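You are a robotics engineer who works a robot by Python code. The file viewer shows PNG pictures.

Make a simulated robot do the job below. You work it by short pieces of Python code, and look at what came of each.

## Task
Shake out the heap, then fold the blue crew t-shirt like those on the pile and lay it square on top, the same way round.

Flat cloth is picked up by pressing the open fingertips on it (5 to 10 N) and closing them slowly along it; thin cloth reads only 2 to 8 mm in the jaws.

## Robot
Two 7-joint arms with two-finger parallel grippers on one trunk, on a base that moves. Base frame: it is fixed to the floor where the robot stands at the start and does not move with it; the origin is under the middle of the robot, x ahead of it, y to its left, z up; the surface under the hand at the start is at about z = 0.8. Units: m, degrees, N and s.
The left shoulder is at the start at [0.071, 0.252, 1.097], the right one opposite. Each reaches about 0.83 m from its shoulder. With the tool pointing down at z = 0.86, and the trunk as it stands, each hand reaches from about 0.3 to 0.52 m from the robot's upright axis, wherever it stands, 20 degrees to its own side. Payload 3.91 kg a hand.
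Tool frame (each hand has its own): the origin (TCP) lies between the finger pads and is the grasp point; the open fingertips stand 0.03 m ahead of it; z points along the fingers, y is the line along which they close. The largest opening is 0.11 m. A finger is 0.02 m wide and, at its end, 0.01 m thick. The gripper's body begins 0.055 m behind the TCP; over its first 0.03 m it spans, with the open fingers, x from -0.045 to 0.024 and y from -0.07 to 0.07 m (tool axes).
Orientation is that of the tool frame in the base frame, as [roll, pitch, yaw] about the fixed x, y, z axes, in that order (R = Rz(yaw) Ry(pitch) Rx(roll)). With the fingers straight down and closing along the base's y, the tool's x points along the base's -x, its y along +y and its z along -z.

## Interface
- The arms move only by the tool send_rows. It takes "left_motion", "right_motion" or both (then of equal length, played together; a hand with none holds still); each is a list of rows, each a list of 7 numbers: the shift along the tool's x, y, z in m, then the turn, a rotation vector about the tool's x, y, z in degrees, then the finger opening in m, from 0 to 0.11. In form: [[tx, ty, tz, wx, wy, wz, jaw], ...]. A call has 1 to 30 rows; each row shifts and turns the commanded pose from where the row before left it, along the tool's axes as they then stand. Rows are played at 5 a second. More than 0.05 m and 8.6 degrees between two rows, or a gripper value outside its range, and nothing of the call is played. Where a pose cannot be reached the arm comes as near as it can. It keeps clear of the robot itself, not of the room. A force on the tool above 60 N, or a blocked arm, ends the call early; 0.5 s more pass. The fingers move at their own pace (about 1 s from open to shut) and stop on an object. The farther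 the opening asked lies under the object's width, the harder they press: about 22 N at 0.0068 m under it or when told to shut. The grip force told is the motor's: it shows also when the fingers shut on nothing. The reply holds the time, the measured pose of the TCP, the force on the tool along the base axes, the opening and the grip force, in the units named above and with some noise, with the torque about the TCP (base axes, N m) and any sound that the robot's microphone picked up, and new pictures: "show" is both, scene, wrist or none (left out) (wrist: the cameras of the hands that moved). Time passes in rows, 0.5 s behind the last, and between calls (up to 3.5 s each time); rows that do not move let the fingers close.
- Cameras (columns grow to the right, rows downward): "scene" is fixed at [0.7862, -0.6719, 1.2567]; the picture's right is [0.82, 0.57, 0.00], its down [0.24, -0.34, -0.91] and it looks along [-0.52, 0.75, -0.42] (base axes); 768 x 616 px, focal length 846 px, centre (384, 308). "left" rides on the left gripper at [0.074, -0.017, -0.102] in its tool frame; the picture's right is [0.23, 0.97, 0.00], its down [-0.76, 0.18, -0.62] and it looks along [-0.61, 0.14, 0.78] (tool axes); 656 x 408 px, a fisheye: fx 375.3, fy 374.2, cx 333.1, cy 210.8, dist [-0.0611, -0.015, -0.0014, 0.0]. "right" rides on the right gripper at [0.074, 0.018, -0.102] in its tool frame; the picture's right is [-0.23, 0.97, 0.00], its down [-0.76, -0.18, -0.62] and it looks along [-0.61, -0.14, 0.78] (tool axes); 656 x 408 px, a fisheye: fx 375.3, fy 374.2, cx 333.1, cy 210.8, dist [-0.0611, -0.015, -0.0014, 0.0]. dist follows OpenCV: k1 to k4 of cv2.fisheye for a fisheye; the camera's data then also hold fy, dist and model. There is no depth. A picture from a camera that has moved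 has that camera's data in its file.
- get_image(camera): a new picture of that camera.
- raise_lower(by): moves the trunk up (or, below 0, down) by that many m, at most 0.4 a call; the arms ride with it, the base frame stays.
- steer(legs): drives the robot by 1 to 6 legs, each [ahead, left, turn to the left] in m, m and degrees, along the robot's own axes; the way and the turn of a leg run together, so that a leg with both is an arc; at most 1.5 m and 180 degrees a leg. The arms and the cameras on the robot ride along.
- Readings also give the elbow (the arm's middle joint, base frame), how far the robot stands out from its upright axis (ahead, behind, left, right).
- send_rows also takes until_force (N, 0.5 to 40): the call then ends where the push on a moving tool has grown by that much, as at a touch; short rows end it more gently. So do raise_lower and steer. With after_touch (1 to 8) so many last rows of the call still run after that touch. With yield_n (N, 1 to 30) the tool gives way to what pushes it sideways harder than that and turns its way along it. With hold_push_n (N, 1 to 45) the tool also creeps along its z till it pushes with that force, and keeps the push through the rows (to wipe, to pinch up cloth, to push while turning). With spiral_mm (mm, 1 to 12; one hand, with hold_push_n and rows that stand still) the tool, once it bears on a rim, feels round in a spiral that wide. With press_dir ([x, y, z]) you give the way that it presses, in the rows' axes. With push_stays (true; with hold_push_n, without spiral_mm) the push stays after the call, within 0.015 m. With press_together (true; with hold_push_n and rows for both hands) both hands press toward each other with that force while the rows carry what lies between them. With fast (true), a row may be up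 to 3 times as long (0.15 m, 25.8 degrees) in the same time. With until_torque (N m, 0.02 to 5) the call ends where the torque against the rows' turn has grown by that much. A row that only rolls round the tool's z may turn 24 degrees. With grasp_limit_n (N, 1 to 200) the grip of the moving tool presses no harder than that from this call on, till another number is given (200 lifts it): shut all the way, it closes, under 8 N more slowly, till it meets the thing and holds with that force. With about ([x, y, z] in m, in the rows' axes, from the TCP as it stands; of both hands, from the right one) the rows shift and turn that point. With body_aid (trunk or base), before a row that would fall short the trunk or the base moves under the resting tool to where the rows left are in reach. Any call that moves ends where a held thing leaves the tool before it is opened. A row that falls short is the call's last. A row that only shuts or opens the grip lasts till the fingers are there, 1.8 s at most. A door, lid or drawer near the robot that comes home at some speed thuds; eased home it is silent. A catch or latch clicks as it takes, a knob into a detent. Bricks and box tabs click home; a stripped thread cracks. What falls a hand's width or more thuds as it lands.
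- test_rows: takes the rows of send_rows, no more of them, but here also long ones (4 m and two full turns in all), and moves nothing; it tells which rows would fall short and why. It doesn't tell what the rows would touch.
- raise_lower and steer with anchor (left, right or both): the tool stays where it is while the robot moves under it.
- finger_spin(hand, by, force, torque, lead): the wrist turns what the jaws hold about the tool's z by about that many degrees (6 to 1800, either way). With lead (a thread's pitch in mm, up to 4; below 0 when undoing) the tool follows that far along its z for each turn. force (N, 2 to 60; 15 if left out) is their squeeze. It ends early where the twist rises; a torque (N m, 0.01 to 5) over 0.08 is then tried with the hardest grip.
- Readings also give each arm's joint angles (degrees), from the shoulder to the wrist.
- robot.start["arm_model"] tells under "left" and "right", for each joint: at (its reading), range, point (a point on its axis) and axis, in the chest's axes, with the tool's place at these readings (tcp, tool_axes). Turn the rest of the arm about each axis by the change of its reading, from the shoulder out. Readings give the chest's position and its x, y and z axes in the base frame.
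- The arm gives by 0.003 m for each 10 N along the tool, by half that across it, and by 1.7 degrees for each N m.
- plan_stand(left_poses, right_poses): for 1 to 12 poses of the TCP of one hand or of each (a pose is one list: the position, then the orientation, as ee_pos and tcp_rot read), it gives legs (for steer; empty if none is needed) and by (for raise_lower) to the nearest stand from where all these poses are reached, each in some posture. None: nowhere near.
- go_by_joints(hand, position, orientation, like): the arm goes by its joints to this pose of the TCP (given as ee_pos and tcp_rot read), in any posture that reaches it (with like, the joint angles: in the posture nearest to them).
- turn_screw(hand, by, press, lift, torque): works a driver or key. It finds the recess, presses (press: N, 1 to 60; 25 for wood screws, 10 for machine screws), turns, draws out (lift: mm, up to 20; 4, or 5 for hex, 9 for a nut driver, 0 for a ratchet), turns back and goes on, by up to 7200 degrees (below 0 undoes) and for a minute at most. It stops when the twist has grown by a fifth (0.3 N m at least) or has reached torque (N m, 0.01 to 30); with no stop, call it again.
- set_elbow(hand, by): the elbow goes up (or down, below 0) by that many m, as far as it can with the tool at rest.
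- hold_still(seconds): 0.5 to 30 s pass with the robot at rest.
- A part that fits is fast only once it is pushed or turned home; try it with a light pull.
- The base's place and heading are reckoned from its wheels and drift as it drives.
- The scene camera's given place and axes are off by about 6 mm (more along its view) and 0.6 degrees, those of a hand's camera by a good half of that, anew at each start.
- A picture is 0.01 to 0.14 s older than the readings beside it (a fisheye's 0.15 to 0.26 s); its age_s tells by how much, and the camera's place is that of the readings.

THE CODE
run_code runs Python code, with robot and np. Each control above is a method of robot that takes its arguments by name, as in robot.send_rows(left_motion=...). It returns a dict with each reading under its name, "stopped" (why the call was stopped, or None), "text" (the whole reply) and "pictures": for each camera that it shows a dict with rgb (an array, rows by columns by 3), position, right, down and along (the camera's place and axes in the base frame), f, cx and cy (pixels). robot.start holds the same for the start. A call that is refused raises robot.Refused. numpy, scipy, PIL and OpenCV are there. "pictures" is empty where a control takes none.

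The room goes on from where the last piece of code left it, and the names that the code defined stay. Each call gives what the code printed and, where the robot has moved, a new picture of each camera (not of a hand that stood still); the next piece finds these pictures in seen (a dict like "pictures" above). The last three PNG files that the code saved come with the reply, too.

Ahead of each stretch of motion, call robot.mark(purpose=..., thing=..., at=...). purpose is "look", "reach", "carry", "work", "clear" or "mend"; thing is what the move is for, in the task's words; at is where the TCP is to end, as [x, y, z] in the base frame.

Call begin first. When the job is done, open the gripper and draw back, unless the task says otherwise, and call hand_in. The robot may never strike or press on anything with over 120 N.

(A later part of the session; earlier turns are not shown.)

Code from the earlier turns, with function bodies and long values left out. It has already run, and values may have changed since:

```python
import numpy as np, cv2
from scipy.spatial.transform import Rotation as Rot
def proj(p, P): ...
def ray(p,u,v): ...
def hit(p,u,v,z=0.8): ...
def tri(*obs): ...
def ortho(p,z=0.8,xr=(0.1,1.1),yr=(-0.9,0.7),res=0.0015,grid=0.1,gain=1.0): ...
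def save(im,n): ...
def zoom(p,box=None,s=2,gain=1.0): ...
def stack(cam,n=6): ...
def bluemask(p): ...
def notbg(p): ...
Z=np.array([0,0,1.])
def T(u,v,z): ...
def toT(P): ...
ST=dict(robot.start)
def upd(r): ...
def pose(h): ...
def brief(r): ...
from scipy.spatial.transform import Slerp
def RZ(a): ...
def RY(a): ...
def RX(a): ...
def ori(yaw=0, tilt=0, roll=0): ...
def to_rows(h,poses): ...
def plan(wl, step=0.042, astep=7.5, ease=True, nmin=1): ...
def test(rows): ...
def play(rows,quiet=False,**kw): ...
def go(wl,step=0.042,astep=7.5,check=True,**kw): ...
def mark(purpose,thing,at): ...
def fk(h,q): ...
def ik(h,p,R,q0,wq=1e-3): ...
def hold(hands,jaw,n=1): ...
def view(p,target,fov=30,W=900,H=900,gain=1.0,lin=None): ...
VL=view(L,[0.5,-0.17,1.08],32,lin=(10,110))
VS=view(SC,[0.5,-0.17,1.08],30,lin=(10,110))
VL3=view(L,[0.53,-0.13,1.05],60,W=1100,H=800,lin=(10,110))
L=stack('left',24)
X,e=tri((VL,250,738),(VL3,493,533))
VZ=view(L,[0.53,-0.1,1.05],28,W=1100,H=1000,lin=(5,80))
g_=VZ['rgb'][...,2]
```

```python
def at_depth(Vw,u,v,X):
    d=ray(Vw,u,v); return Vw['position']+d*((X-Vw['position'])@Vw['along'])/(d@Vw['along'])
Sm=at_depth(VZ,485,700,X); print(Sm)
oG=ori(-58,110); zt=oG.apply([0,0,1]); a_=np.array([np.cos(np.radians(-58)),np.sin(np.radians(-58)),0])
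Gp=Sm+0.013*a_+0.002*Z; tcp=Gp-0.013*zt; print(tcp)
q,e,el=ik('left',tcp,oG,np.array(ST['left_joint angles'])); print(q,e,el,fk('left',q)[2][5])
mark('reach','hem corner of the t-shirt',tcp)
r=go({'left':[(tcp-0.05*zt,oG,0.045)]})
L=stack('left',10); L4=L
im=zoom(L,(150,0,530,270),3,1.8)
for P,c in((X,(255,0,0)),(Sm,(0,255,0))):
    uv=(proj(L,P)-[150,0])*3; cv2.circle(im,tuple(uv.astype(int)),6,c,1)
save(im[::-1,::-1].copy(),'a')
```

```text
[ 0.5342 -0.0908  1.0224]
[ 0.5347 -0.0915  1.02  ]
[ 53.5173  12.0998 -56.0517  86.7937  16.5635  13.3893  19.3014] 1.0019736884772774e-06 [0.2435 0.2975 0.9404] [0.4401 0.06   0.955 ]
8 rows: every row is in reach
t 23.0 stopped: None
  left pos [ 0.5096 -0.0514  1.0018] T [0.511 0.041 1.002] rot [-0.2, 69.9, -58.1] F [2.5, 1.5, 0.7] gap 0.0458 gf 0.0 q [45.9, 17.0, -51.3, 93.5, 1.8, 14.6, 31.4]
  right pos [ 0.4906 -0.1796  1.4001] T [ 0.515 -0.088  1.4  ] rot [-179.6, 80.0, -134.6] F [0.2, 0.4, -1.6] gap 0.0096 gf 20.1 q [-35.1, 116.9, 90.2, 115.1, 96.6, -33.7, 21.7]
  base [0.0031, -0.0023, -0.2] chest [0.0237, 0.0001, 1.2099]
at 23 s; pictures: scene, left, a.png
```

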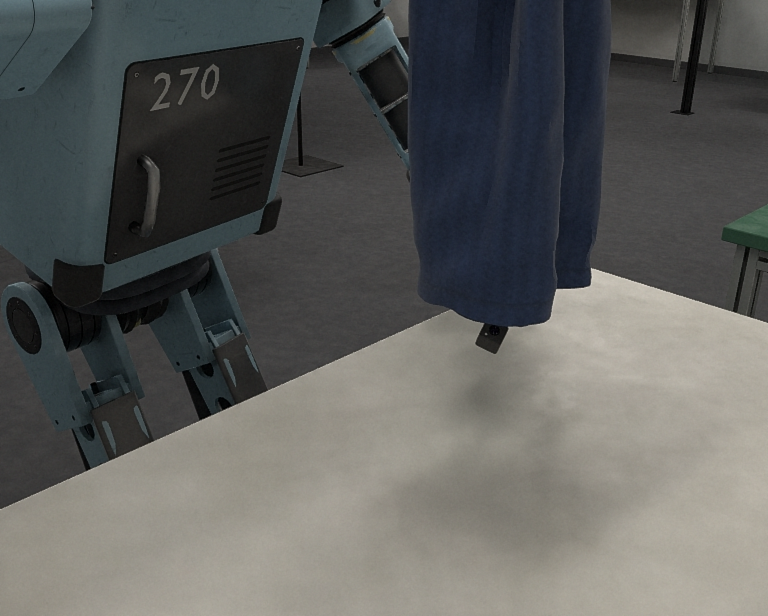

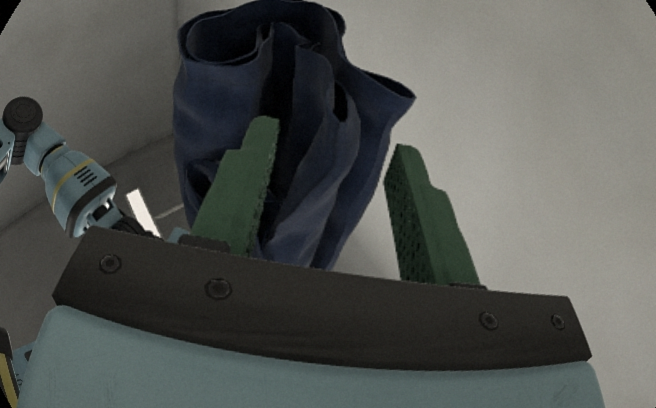

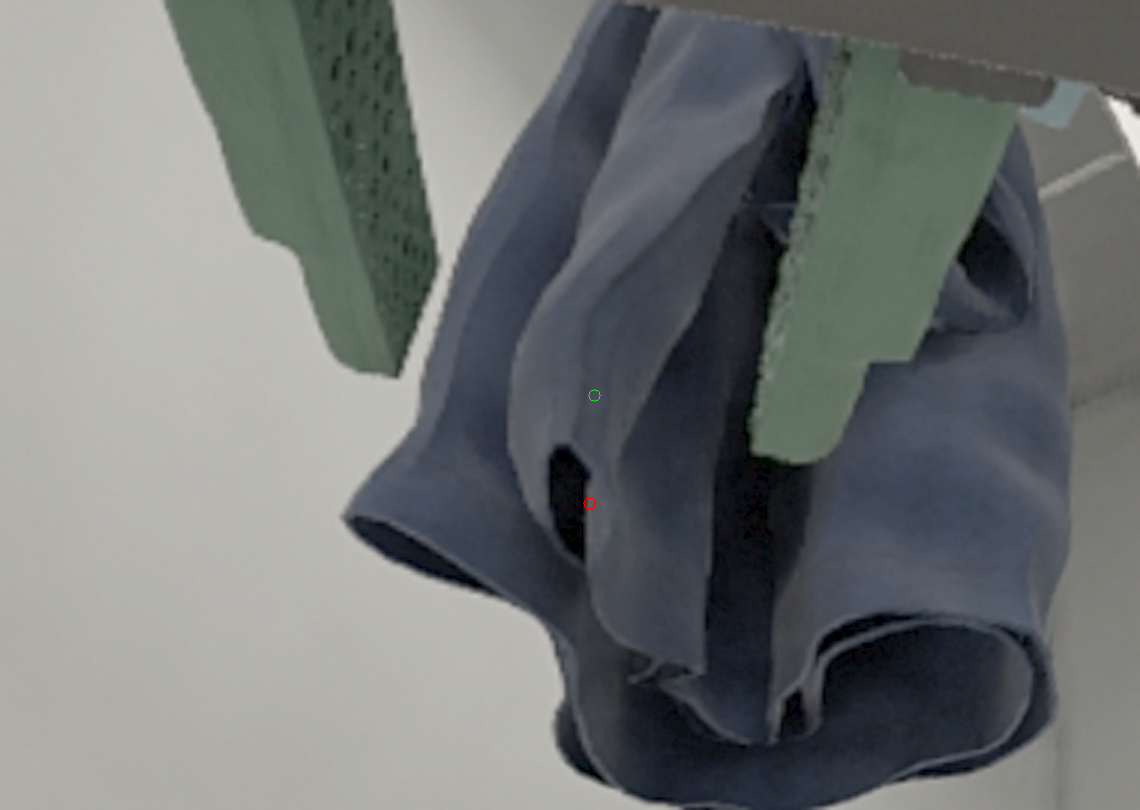

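```python
def unflip(u,v,box=(150,0,530,270),s=3): return box[0]+((box[2]-box[0])*s-1-u)/s-0.33, box[1]+((box[3]-box[1])*s-1-v)/s-0.33
u,v=unflip(567,445); Xs,e=tri((VZ,478,818),(L4,u,v)); print(Xs,e)
print(tri((VZ,478,818),(L4,u,v),(VL,245,738)))
u,v=unflip(345,515); print(tri((VZ,220,802),(L4,u,v)))
u,v=unflip(703,672); print(tri((VZ,655,775),(L4,u,v)))
p,R=pose('left'); print('seam end in tool',R.inv().apply(Xs-p))
```

```text
[ 0.533  -0.0875  1.0071] [0.0, 0.0]
(array([ 0.5326, -0.0871,  1.0068]), [0.0003, 0.0002, 0.0003])
(array([ 0.5828, -0.0965,  1.0114]), [0.0002, 0.0002])
(array([ 0.5451, -0.1582,  1.0179]), [0.001, 0.001])
seam end in tool [0.0098 0.0006 0.0423]
at 23 s; pictures: none, as the robot has not moved
```

```python
rows={'left':[[-0.003,0,0.02,0,0,0,0.045],[-0.002,0,0.015,0,0,0,0.042],[-0.001,0,0.007,0,0,0,0.04],[0,0,0,0,0,0,0.02],[0,0,0,0,0,0,0.0],[0,0,0,0,0,0,0.0]]}
r=play(rows)
L=stack('left',6); save(zoom(L,(150,0,530,270),3,1.8)[::-1,::-1].copy(),'a')
```

```text
t 34.2 stopped: None
  left pos [ 0.5298 -0.0834  1.0218] T [0.536 0.014 1.022] rot [-0.4, 69.9, -58.3] F [2.3, 1.3, 0.8] gap 0.0029 gf 10.4 q [50.5, 12.0, -52.3, 89.0, 1.9, 12.4, 31.8]
  right pos [ 0.4906 -0.1797  1.4   ] T [ 0.515 -0.088  1.4  ] rot [-179.6, 80.0, -134.7] F [0.4, 0.3, -1.4] gap 0.0096 gf 20.7 q [-35.1, 116.9, 90.2, 115.1, 96.6, -33.7, 21.7]
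  base [0.0031, -0.0023, -0.2] chest [0.0237, 0.0, 1.2098]
at 34 s; pictures: scene, left, a.png
```

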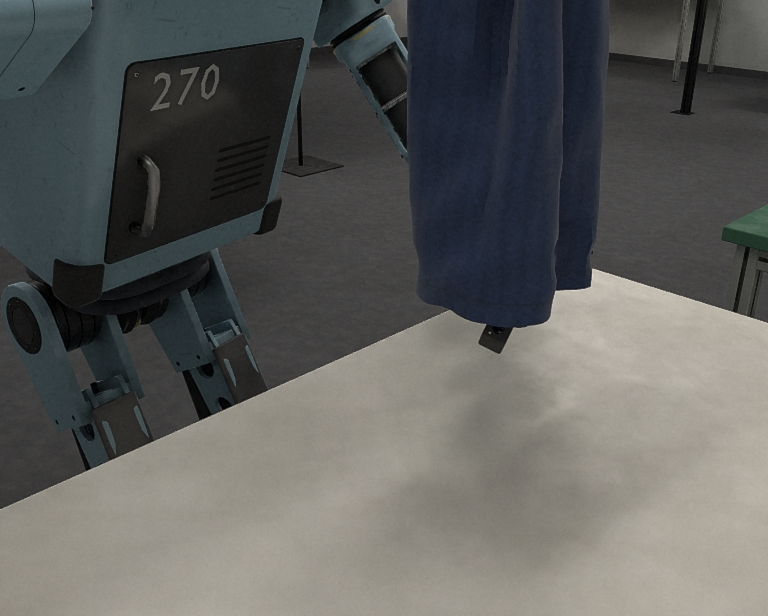

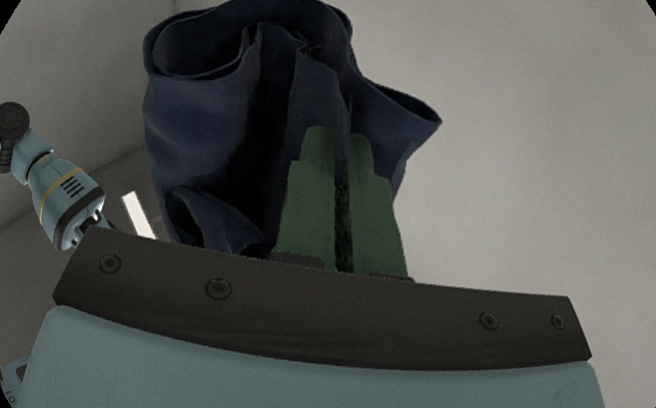

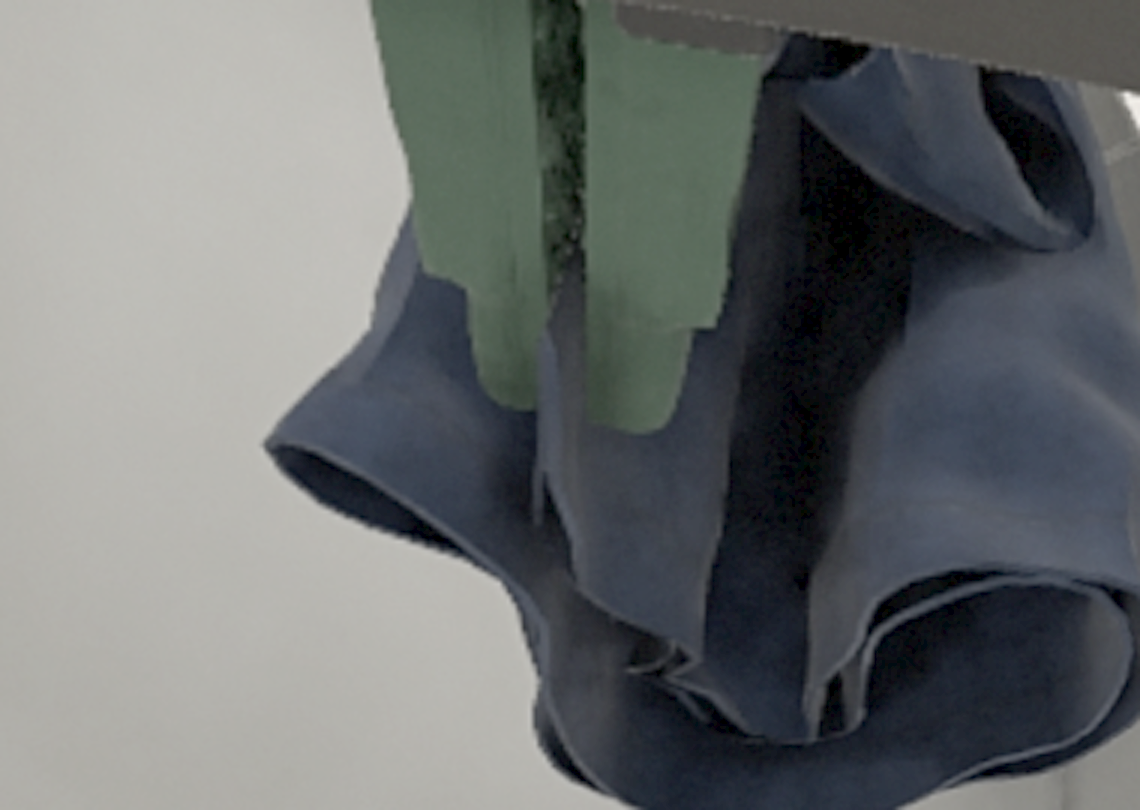

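```python
def track(h,wps,q0=None,verbose=True):
    q=np.array(ST[h+'_joint angles'] if q0 is None else q0,float); p,R,_=fk(h,q)
    for P,Q in wps:
        sl=Slerp([0,1],Rot.concatenate([R,Q]))
        for t in np.linspace(0,1,7)[1:]: q,e,el=ik(h,p+(np.array(P)-p)*t,sl(t),q,wq=0.02)
        p,R=np.array(P),Q
        if verbose: print(h,np.round(P,2),np.round(q),round(e,4),'elbow',np.round(el,2))
    return q
for s in (1,-1):
    w=[([0.47,0.06,1.12],ori(-58,100,s*20)),([0.47,0.17,1.38],ori(-58,85,s*90)),([0.50,0.05,1.62],ori(-55,80,s*170))]
    track('left',w)
    test(plan({'left':[(a,b,0) for a,b in w],'right':[([0.49,-0.19,1.36],ori(45,70),0),([0.49,-0.2,1.27],ori(45,50),0),([0.42,-0.36,1.22],ori(45,60),0.08)]}))
```

```text
left [0.47 0.06 1.12] [ 59.  47. -54. 125.   5.  -7.  34.] 0.0 elbow [0.21 0.48 1.03]
left [0.47 0.17 1.38] [ 168.   63. -125.  117.  -19.   16.   50.] 0.0 elbow [0.15 0.54 1.34]
left [0.5  0.05 1.62] [ 166.   26. -100.   65.  -37.   45.    2.] 0.0 elbow [0.22 0.37 1.46]
27 rows: every row is in reach
left [0.47 0.06 1.12] [ 56.  45. -50. 125.  25.  -8.  54.] 0.0 elbow [0.21 0.47 1.02]
left [0.47 0.17 1.38] [ 96.  55. -34. 117.  97. -49.  96.] 0.0 elbow [0.25 0.51 1.18]
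left [0.5  0.05 1.62] [158.  26. -84.  65. 126. -50. 170.] 0.0001 elbow [0.25 0.37 1.44]
27 rows: every row is in reach
at 34 s; pictures: scene
```

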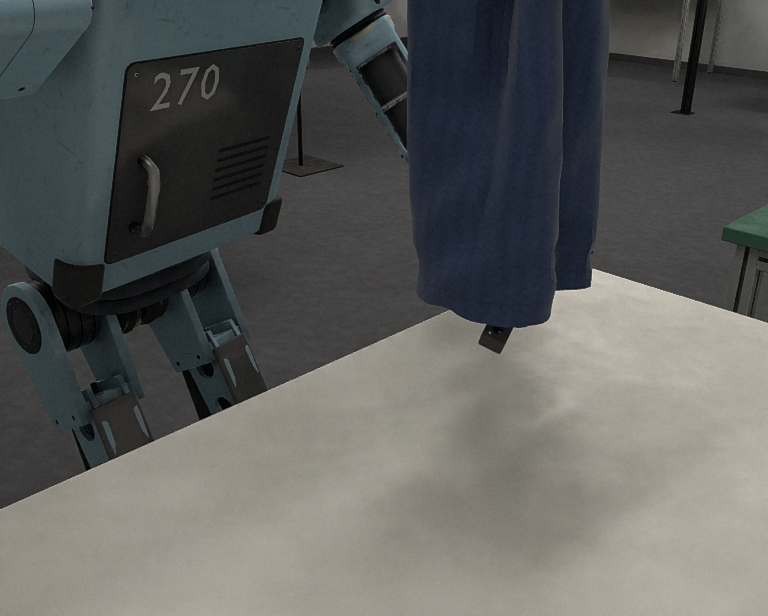

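```python
mark('work','t-shirt: hang it from its hem corner to shake it out',[0.50,0.03,1.62])
r=go({'left':[([0.47,0.06,1.12],ori(-58,100,20),0),([0.47,0.16,1.38],ori(-58,85,90),0)],'right':[([0.49,-0.19,1.36],ori(45,70),0),([0.50,-0.2,1.25],ori(45,45),0)]},show='both')
save(r['pictures']['scene']['rgb'],'a'); save(r['pictures']['left']['rgb'],'b')
if not r['stopped'] and r['left_finger_gap']>0.0015:
    r=go({'left':[([0.475,0.15,1.43],ori(-58,84,110),0),([0.50,0.03,1.62],ori(-55,80,170),0)],'right':[([0.49,-0.21,1.255],ori(45,45),0.08),([0.42,-0.36,1.25],ori(55,55),0.08)]})
    r=upd(robot.hold_still(seconds=1.0))
```

```text
16 rows: every row is in reach
t 37.9 stopped: None
  left pos [0.4697 0.1592 1.3806] T [0.433 0.241 1.381] rot [95.4, 0.3, 32.1] F [2.1, -0.1, -0.2] gap 0.0029 gf 10.6 q [169.6, 60.8, -126.2, 116.9, -17.2, 14.3, 49.2]
  right pos [ 0.4999 -0.1993  1.2494] T [ 0.528 -0.106  1.249] rot [179.4, 45.4, -135.6] F [0.2, 1.2, -0.3] gap 0.0096 gf 19.6 q [-38.4, 120.9, 82.6, 112.4, 105.3, -57.8, 11.7]
  base [0.0031, -0.0023, -0.2] chest [0.0241, -0.0002, 1.2093]
13 rows: every row is in reach
t 41.9 stopped: None
  left pos [0.4982 0.0295 1.6203] T [0.485 0.119 1.62 ] rot [134.6, -76.3, -8.6] F [2.0, 0.6, -0.5] gap 0.0026 gf 22.4 q [158.1, 24.0, -83.6, 65.0, -56.3, 49.0, 12.4]
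  right pos [ 0.4201 -0.3599  1.2516] T [ 0.478 -0.278  1.252] rot [-179.5, 54.7, -124.5] F [0.8, 0.7, 0.0] gap 0.0797 gf 0.1 q [-37.6, 91.0, 85.6, 112.9, 127.3, -66.9, -27.7]
  base [0.0031, -0.0023, -0.2] chest [0.0243, -0.0001, 1.2089]
at 43 s; pictures: scene, right, left, a.png, b.png
```

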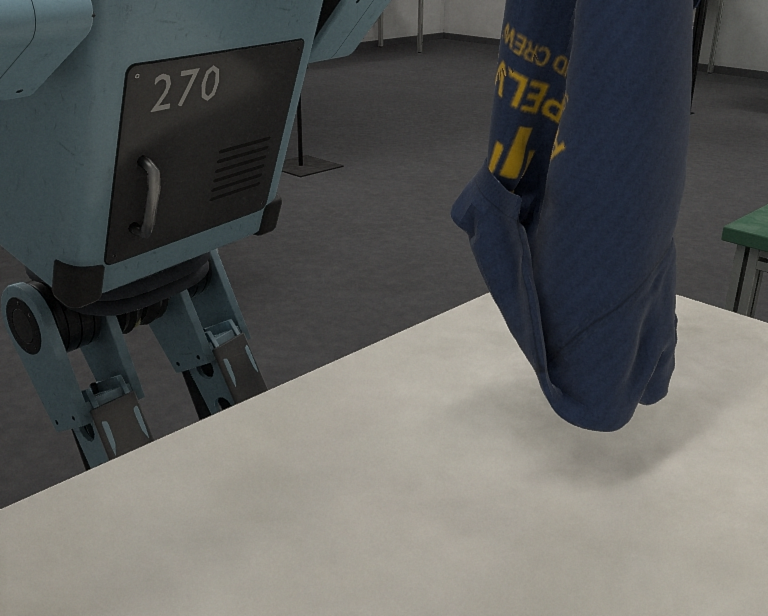

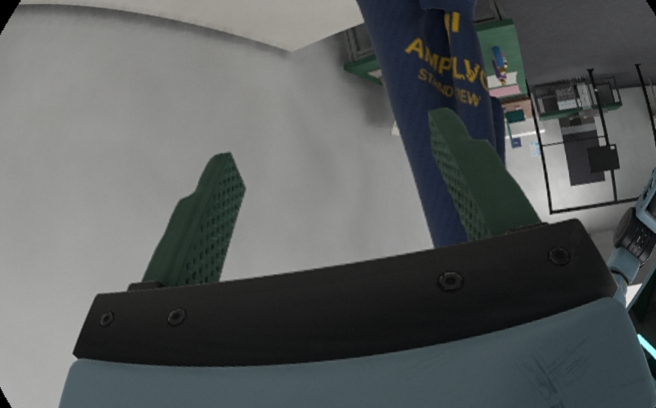

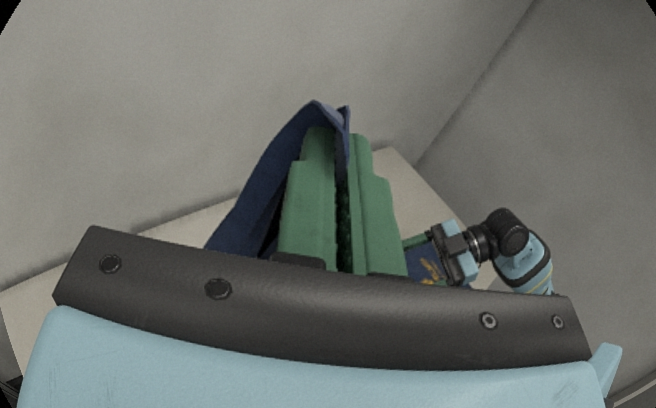

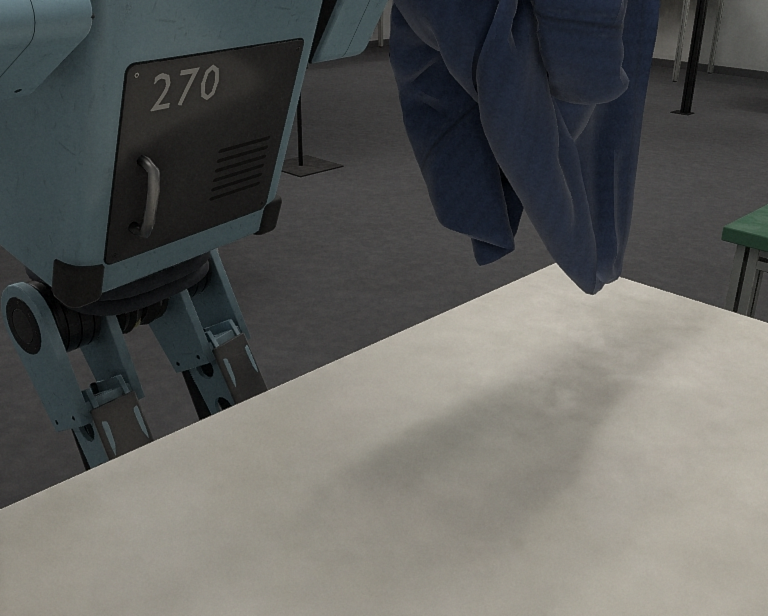

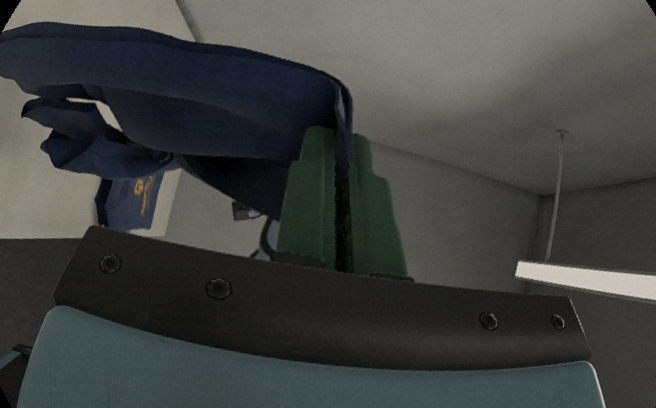

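```python
SC=stack('scene',12); R=stack('right',12); L=stack('left',6)
VS=view(SC,[0.52,0.0,1.04],30,W=900,H=1000,lin=(10,110)); VR=view(R,[0.52,0.0,1.15],45,W=900,H=900,lin=(5,100))
save(VS['rgb'],'a'); save(VR['rgb'],'b')
```

```text
at 49 s; pictures: a.png, b.png
```

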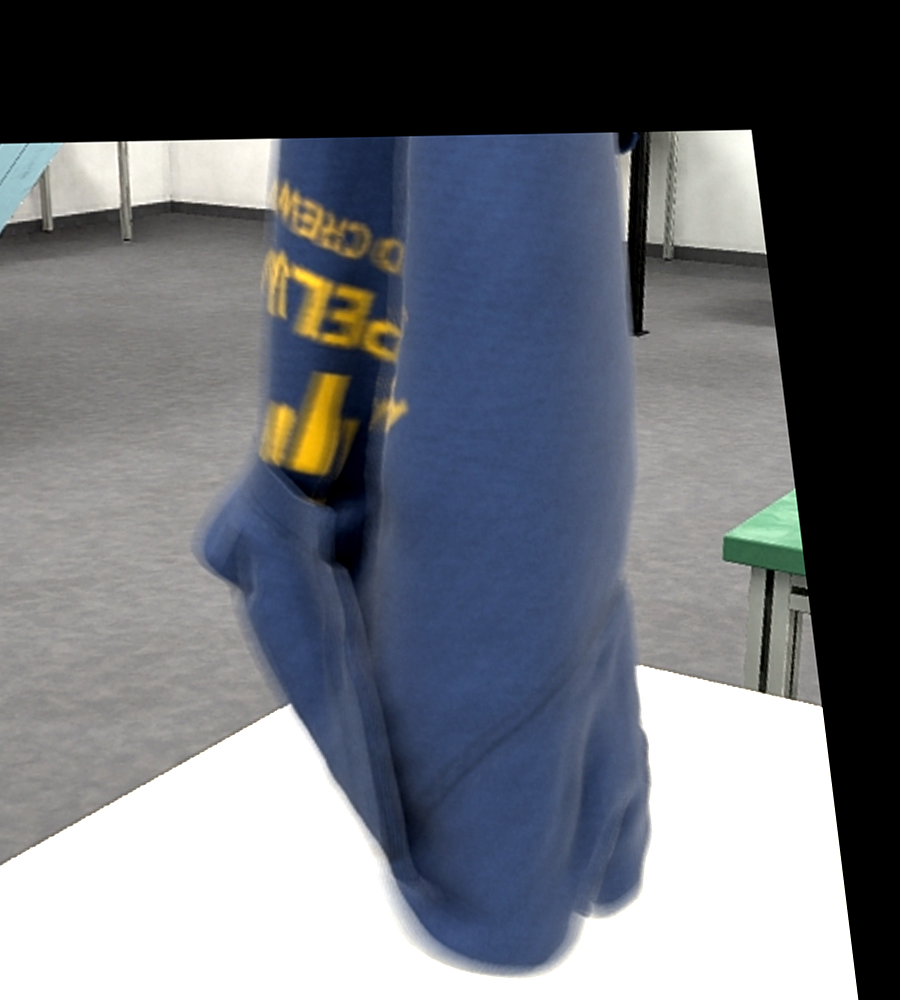

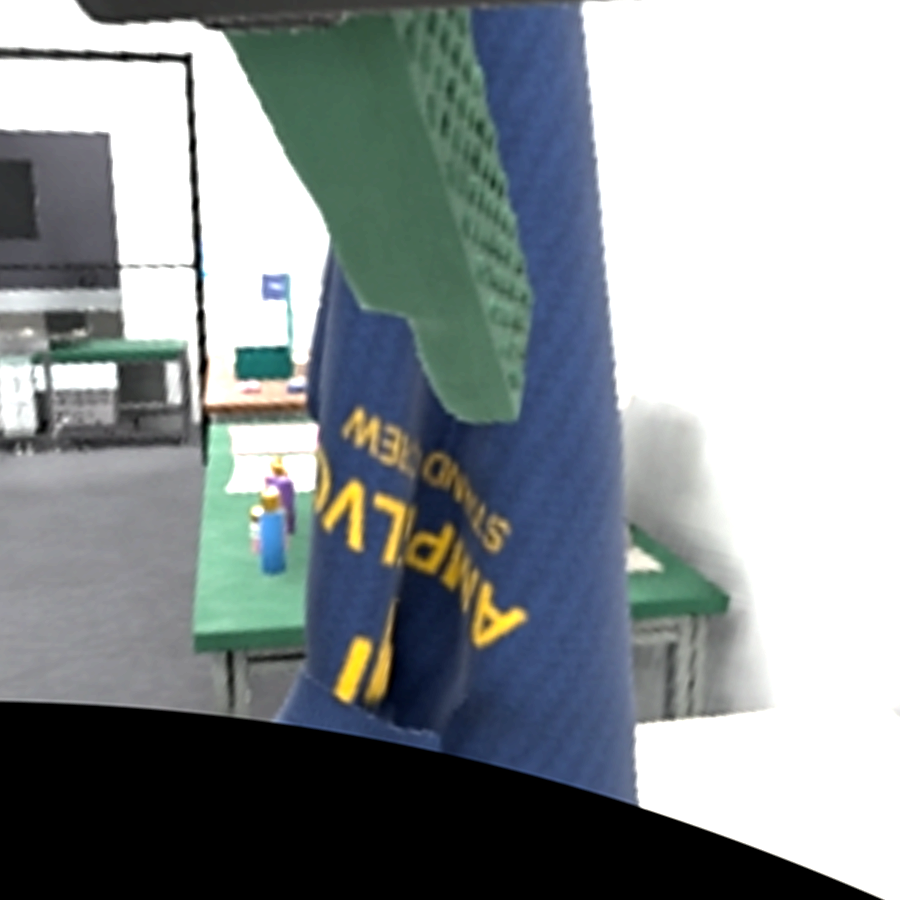

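```python
for P,Q in [([0.48,-0.03,1.62],ori(-115,70,170)),([0.50,-0.02,1.60],ori(-110,75,170)),([0.46,-0.03,1.60],ori(-125,75,170)),([0.45,-0.05,1.58],ori(-125,65,170))]:
    track('left',[(P,Q)]); test(plan({'left':[(P,Q,0)]}))
for q0 in ([90,60,-60,110,110,-60,-20],[60,50,-50,110,60,-30,20]):
    print(ik('right',np.array([0.46,-0.30,1.14]),ori(70,65),np.array(q0,float),wq=0.02))
```

```text
left [ 0.48 -0.03  1.62] [150.  -5. -57.  11. -32.  98. -38.] 0.0387 elbow [0.28 0.2  1.43]
10 rows: left hand would fall short: row 6, 7, 8, 9 (row 6: the arm is stretched; short by 0.006 m and 6.0 degrees; no clear posture reaches the last pose from here; it does with the base 0.2 m ahead and 0.0 to the left; with body_aid the robot looks for a place from which the rows are in reach)
left [ 0.5  -0.02  1.6 ] [147.  -3. -57.  11. -32.  95. -39.] 0.0267 elbow [0.29 0.21 1.42]
9 rows: left hand would fall short: row 6, 7, 8 (row 6: the arm is stretched; short by 0.004 m and 5.0 degrees; no clear posture reaches the last pose from here; it does with the base 0.2 m ahead and 0.0 to the left; it does with the tool turned by [-18.0, 0.0, 24.0] degrees about the base axes; with body_aid the robot looks for a place from which the rows are in reach)
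left [ 0.46 -0.03  1.6 ] [146.  -6. -52.  11. -27. 103. -40.] 0.0317 elbow [0.29 0.19 1.42]
11 rows: left hand would fall short: row 7, 8, 9, 10 (row 7: the arm is stretched; short by 0.005 m and 5.0 degrees; no clear posture reaches the last pose from here; it does with the base 0.2 m ahead and 0.0 to the left; with body_aid the robot looks for a place from which the rows are in reach)
left [ 0.45 -0.05  1.58] [148.  -8. -57.  11. -30. 107. -42.] 0.033 elbow [0.29 0.18 1.42]
12 rows: left hand would fall short: row 8, 9, 10, 11 (row 8: the arm is stretched; short by 0.009 m and 6.0 degrees; no clear posture reaches the last pose from here; it does with the base 0.2 m ahead and 0.0 to the left; with body_aid the robot looks for a place from which the rows are in reach)
(array([ 79.3846,  81.0708, -53.9035, 110.3791, 138.2408, -52.5379, -57.0466]), np.float64(2.203736699307138e-05), array([ 0.1176, -0.5772,  1.1801]))
(array([ 45.9458,  60.3665,  -3.9078, 110.3784, 115.0658, -72.2193, -40.6992]), np.float64(3.690335258172211e-05), array([ 0.1448, -0.5404,  1.0673]))
at 49 s; pictures: scene
```

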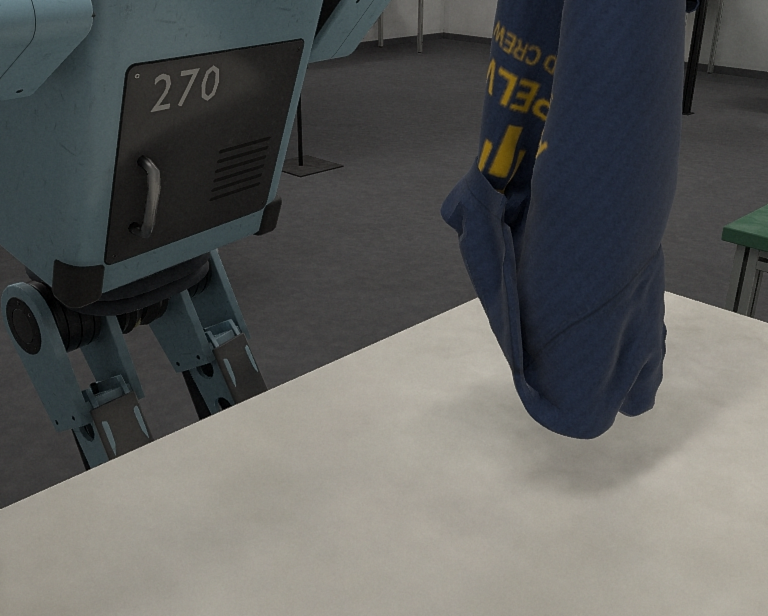

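```python
w=[([0.50,0.02,1.60],ori(-65,72,220),0),([0.50,0.0,1.575],ori(-75,65,270),0)]
track('left',[(a,b) for a,b,c in w])
mark('work','t-shirt: turn its free hem corner toward the right hand',w[-1][0])
r=go({'left':w})
r=upd(robot.hold_still(seconds=1.5))
SC=stack('scene',2); R=stack('right',2)
VS=view(SC,[0.52,0.0,1.04],30,W=900,H=1000,lin=(10,110)); VR=view(R,[0.52,0.0,1.15],45,W=900,H=900,lin=(5,100))
save(VS['rgb'],'a'); save(VR['rgb'],'b')
```

```text
left [0.5  0.02 1.6 ] [151.  18. -72.  54. -55.  66. -49.] 0.0 elbow [0.28 0.33 1.43]
left [0.5  0.   1.58] [ 148.   10.  -64.   42.  -55.   79. -110.] 0.0 elbow [0.29 0.29 1.42]
16 rows: every row is in reach
t 52.2 stopped: None
  left pos [0.5001 0.0008 1.5749] T [0.492 0.091 1.575] rot [-115.3, 0.1, -165.2] F [1.6, 0.1, -0.1] gap 0.0026 gf 21.8 q [147.5, 9.8, -61.8, 41.6, -56.6, 80.0, -109.8]
  right pos [ 0.4204 -0.3596  1.2515] T [ 0.478 -0.278  1.252] rot [-179.6, 54.7, -124.5] F [0.6, 0.5, 0.1] gap 0.0797 gf 0.0 q [-37.6, 91.1, 85.6, 112.9, 127.3, -66.9, -27.6]
  base [0.0031, -0.0023, -0.2] chest [0.0244, -0.0001, 1.2089]
at 55 s; pictures: scene, left, a.png, b.png
```

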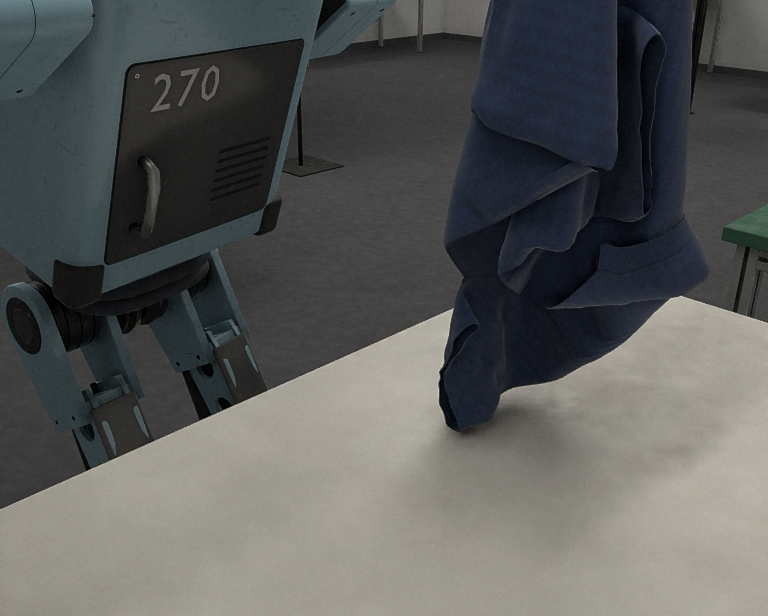

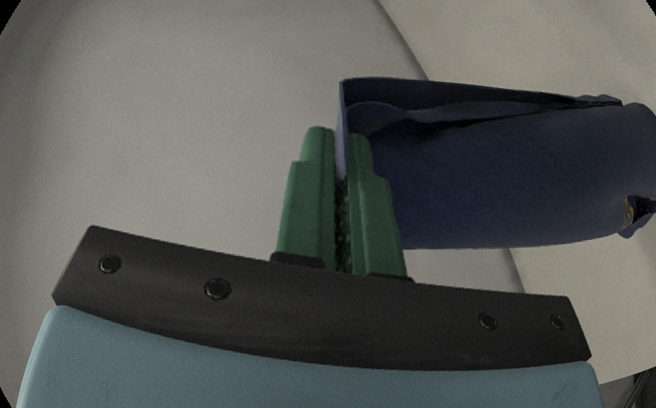

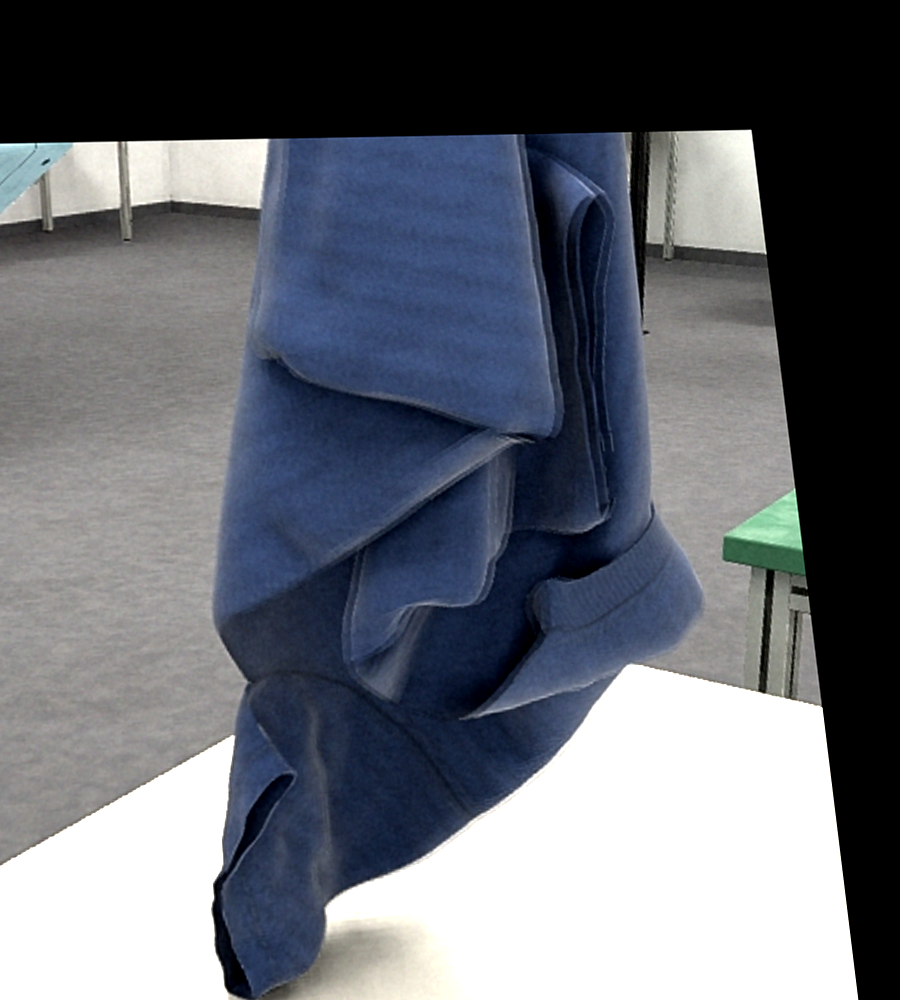

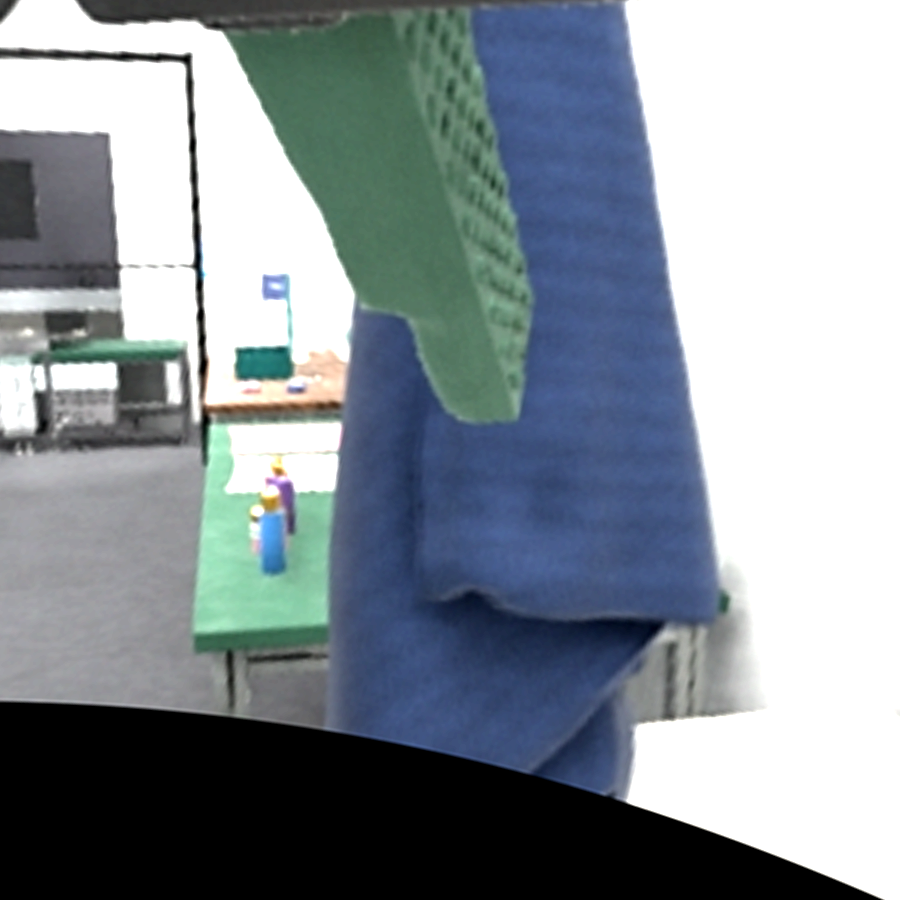

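```python
SC=stack('scene',8); R=stack('right',8)
VS=view(SC,[0.54,-0.05,1.12],20,W=900,H=900,lin=(10,110)); VR=view(R,[0.54,-0.05,1.2],45,W=900,H=900,lin=(5,100))
save(VS['rgb'],'a'); save(VR['rgb'],'b')
```

```text
at 58 s; pictures: a.png, b.png
```

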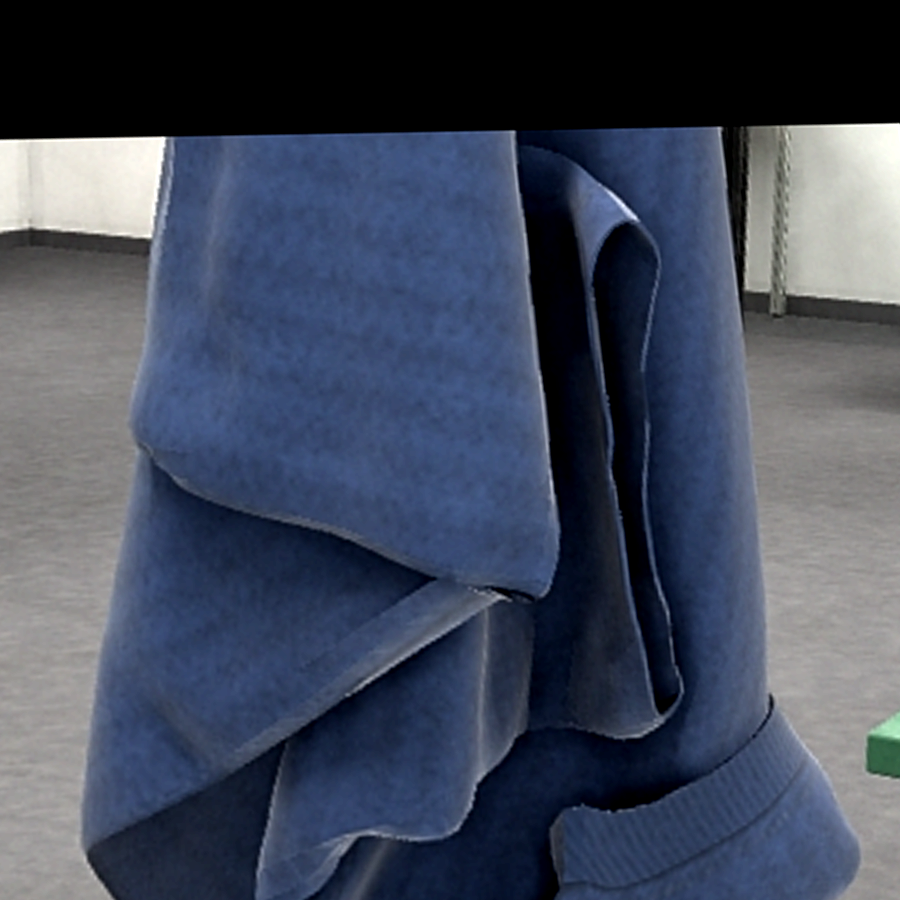

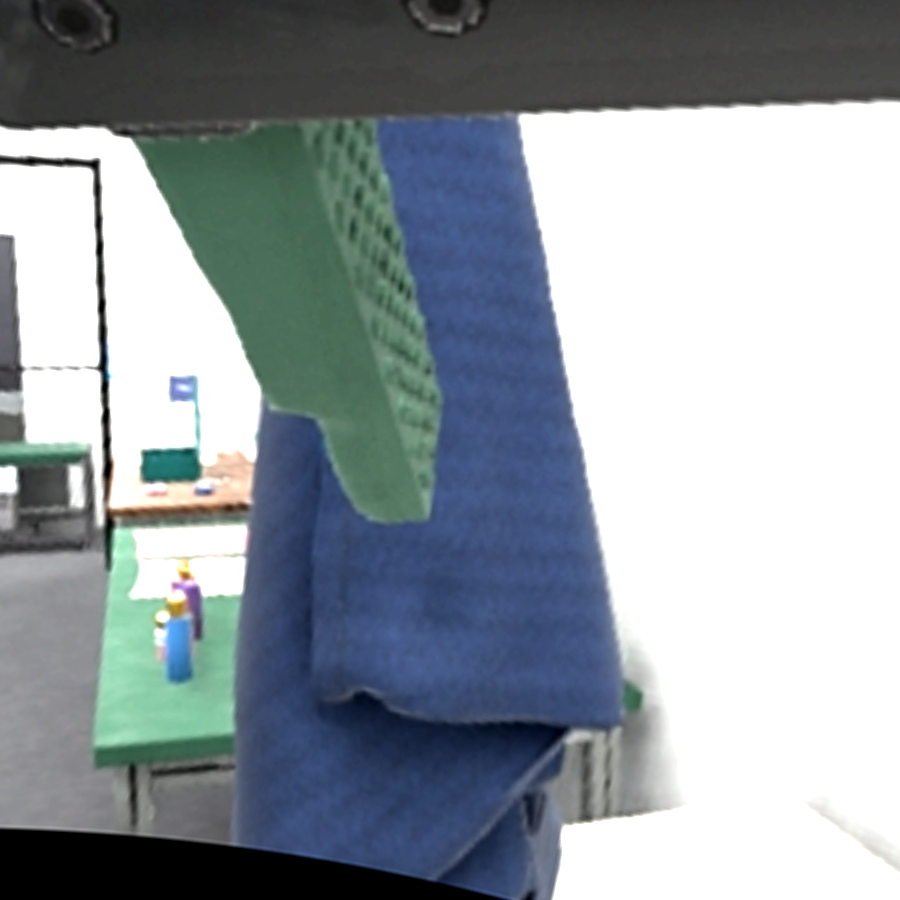

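```python
print('corner',tri((VS,137,440),(VR,320,700)))
print('notch',tri((VS,150,450),(VR,362,690)))
print('fold',tri((VS,548,598),(VR,620,726)))
print('zig',tri((VS,500,597),(VR,565,735)))
print('hem up',tri((VS,160,200),(VR,322,460)))
print(R['position'])
VR2=view(R,[0.48,-0.08,1.15],20,W=900,H=900,lin=(20,100)); save(VR2['rgb'],'a')
VS2=view(SC,[0.48,-0.08,1.15],9,W=900,H=900,lin=(20,100)); save(VS2['rgb'],'b')
```

```text
corner (array([ 0.4664, -0.0908,  1.1209]), [0.0041, 0.0041])
notch (array([ 0.4777, -0.1031,  1.1239]), [0.0015, 0.0015])
fold (array([ 0.5874, -0.1072,  1.0948]), [0.003, 0.003])
zig (array([ 0.5699, -0.0939,  1.0899]), [0.0033, 0.0033])
hem up (array([ 0.4719, -0.0817,  1.1951]), [0.0077, 0.0077])
[ 0.335  -0.4522  1.2501]
at 58 s; pictures: a.png, b.png
```

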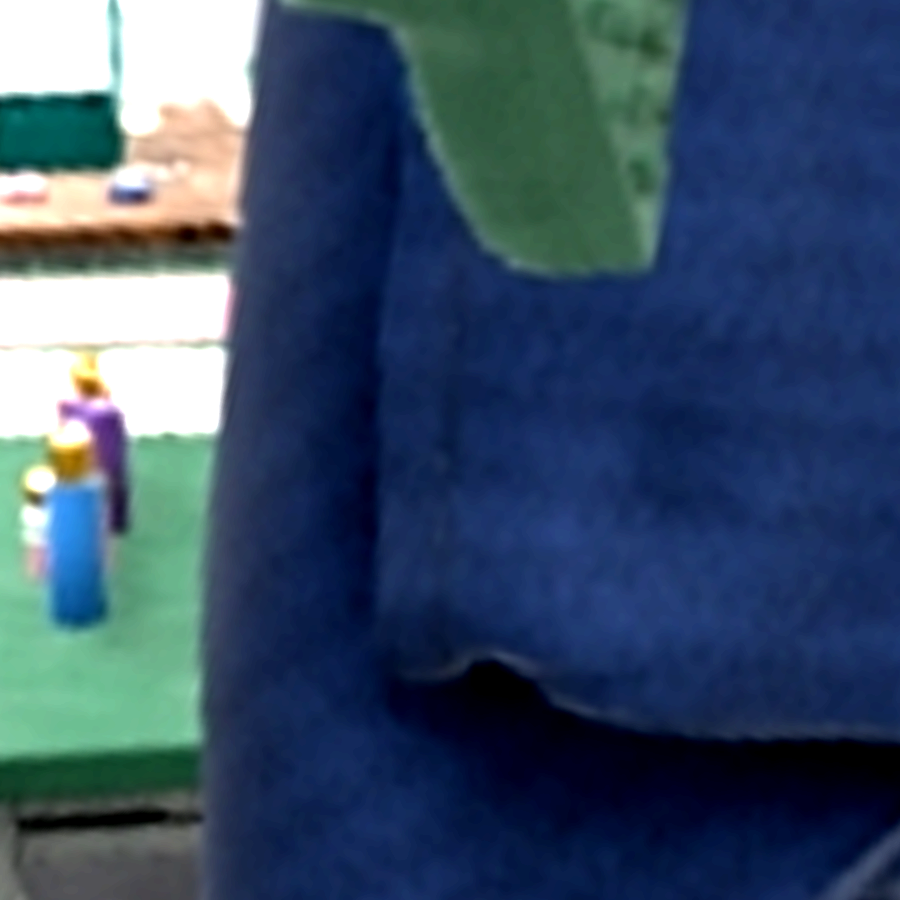

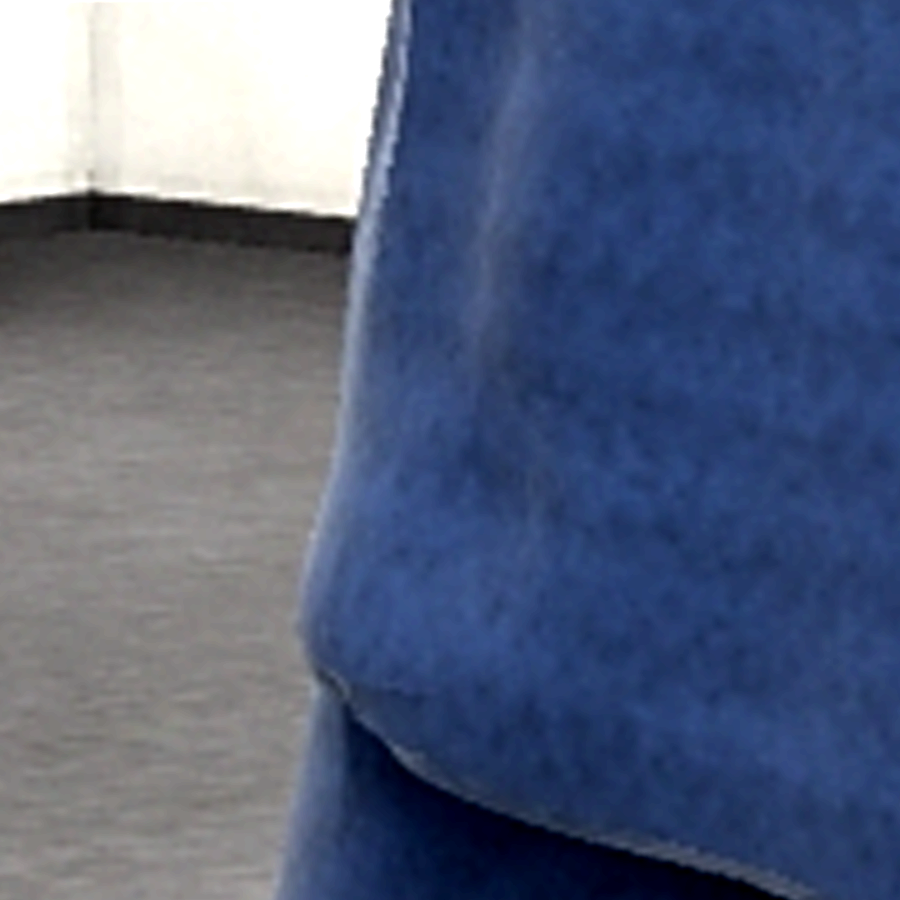

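```python
w=[([0.55,0.0,1.58],ori(-20,68,270),0)]
track('left',[(a,b) for a,b,c in w])
pre=np.array([0.47,-0.20,1.11]); oP=ori(45,80)
qn,e,el=ik('right',pre,oP,np.array([70,60,-50,110,80,-30,0.]),wq=0.02); print(qn,e,el)
mark('work','t-shirt: turn its free hem corner toward the right hand',w[-1][0])
r=go({'left':w},astep=5)
mark('reach','second hem corner of the t-shirt',[0.59,-0.08,1.13])
try:
    r=upd(robot.go_by_joints(hand='right',position=pre.tolist(),orientation=oP.as_euler('xyz',degrees=True).tolist(),like=qn.tolist())); brief(r)
except robot.Refused as ex: print('refused',ex)
```

```text
left [0.55 0.   1.58] [161.   8. -88.  55. -89.  68. -53.] 0.0 elbow [0.25 0.27 1.47]
[ 45.8332  67.4433 -30.6209 133.0292  55.4186 -23.1796  18.1677] 3.0172059728548054e-05 [ 0.1299 -0.5536  1.0872]
13 rows: every row is in reach
t 61.3 stopped: None
  left pos [0.5506 0.     1.5804] T [0.542 0.099 1.58 ] rot [-111.9, 0.3, -109.9] F [1.6, 0.7, -1.4] gap 0.0026 gf 22.0 q [160.1, 7.4, -85.8, 54.7, -91.2, 69.3, -53.4]
  right pos [ 0.4209 -0.3596  1.2513] T [ 0.479 -0.278  1.251] rot [-179.6, 54.7, -124.6] F [0.6, 0.3, 0.0] gap 0.0797 gf 0.2 q [-37.5, 91.1, 85.7, 112.9, 127.3, -66.9, -27.5]
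  base [0.0031, -0.0023, -0.2] chest [0.0247, -0.0, 1.2083]
t 66.2 stopped: None
  left pos [ 0.5501 -0.0001  1.5805] T [0.541 0.099 1.58 ] rot [-111.8, 0.3, -110.0] F [1.7, 0.9, -1.5] gap 0.0026 gf 22.4 q [159.7, 7.4, -85.0, 55.0, -92.0, 69.7, -53.4]
  right pos [ 0.4706 -0.1999  1.1104] T [ 0.499 -0.112  1.11 ] rot [179.4, 80.0, -135.9] F [0.4, 0.1, -0.1] gap 0.0797 gf 0.0 q [53.9, 71.3, -40.5, 133.2, 48.1, -19.5, 28.1]
  base [0.0032, -0.0023, -0.2] chest [0.0246, -0.0, 1.2084]
at 66 s; pictures: scene, right, left
```

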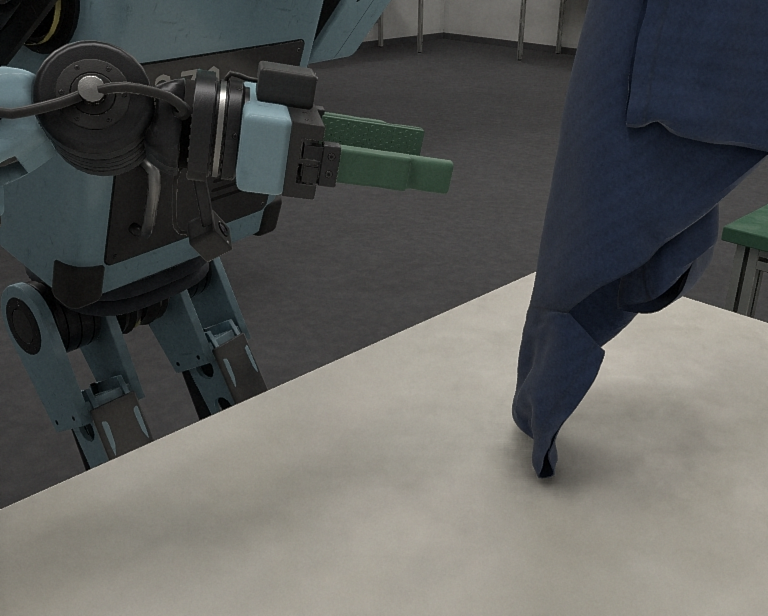

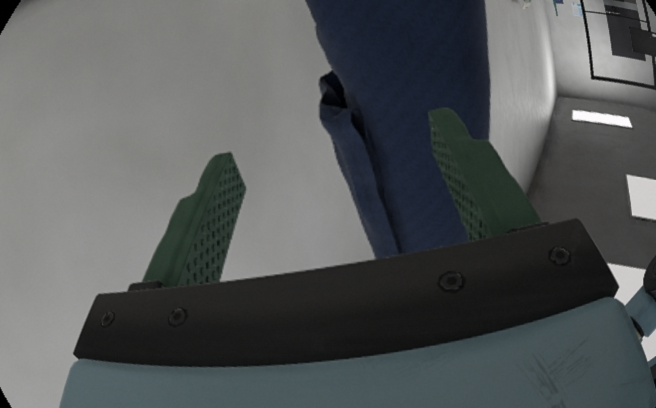

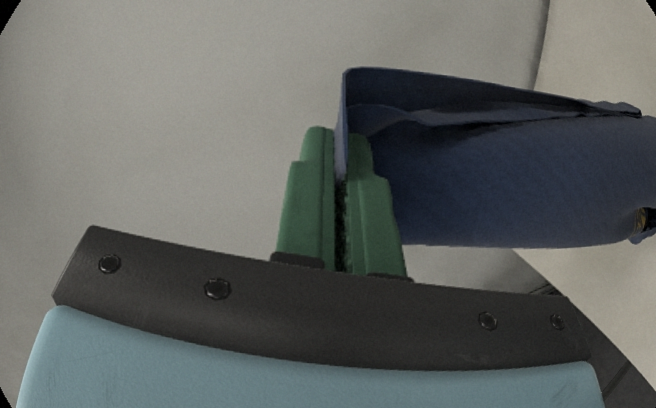

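```python
SC=stack('scene',8); R=stack('right',12)
VS=view(SC,[0.6,-0.08,1.13],14,W=900,H=900,lin=(10,100)); VR=view(R,[0.6,-0.08,1.15],34,W=900,H=900,lin=(5,80))
save(VS['rgb'],'a'); save(VR['rgb'],'b')
```

```text
at 67 s; pictures: a.png, b.png
```

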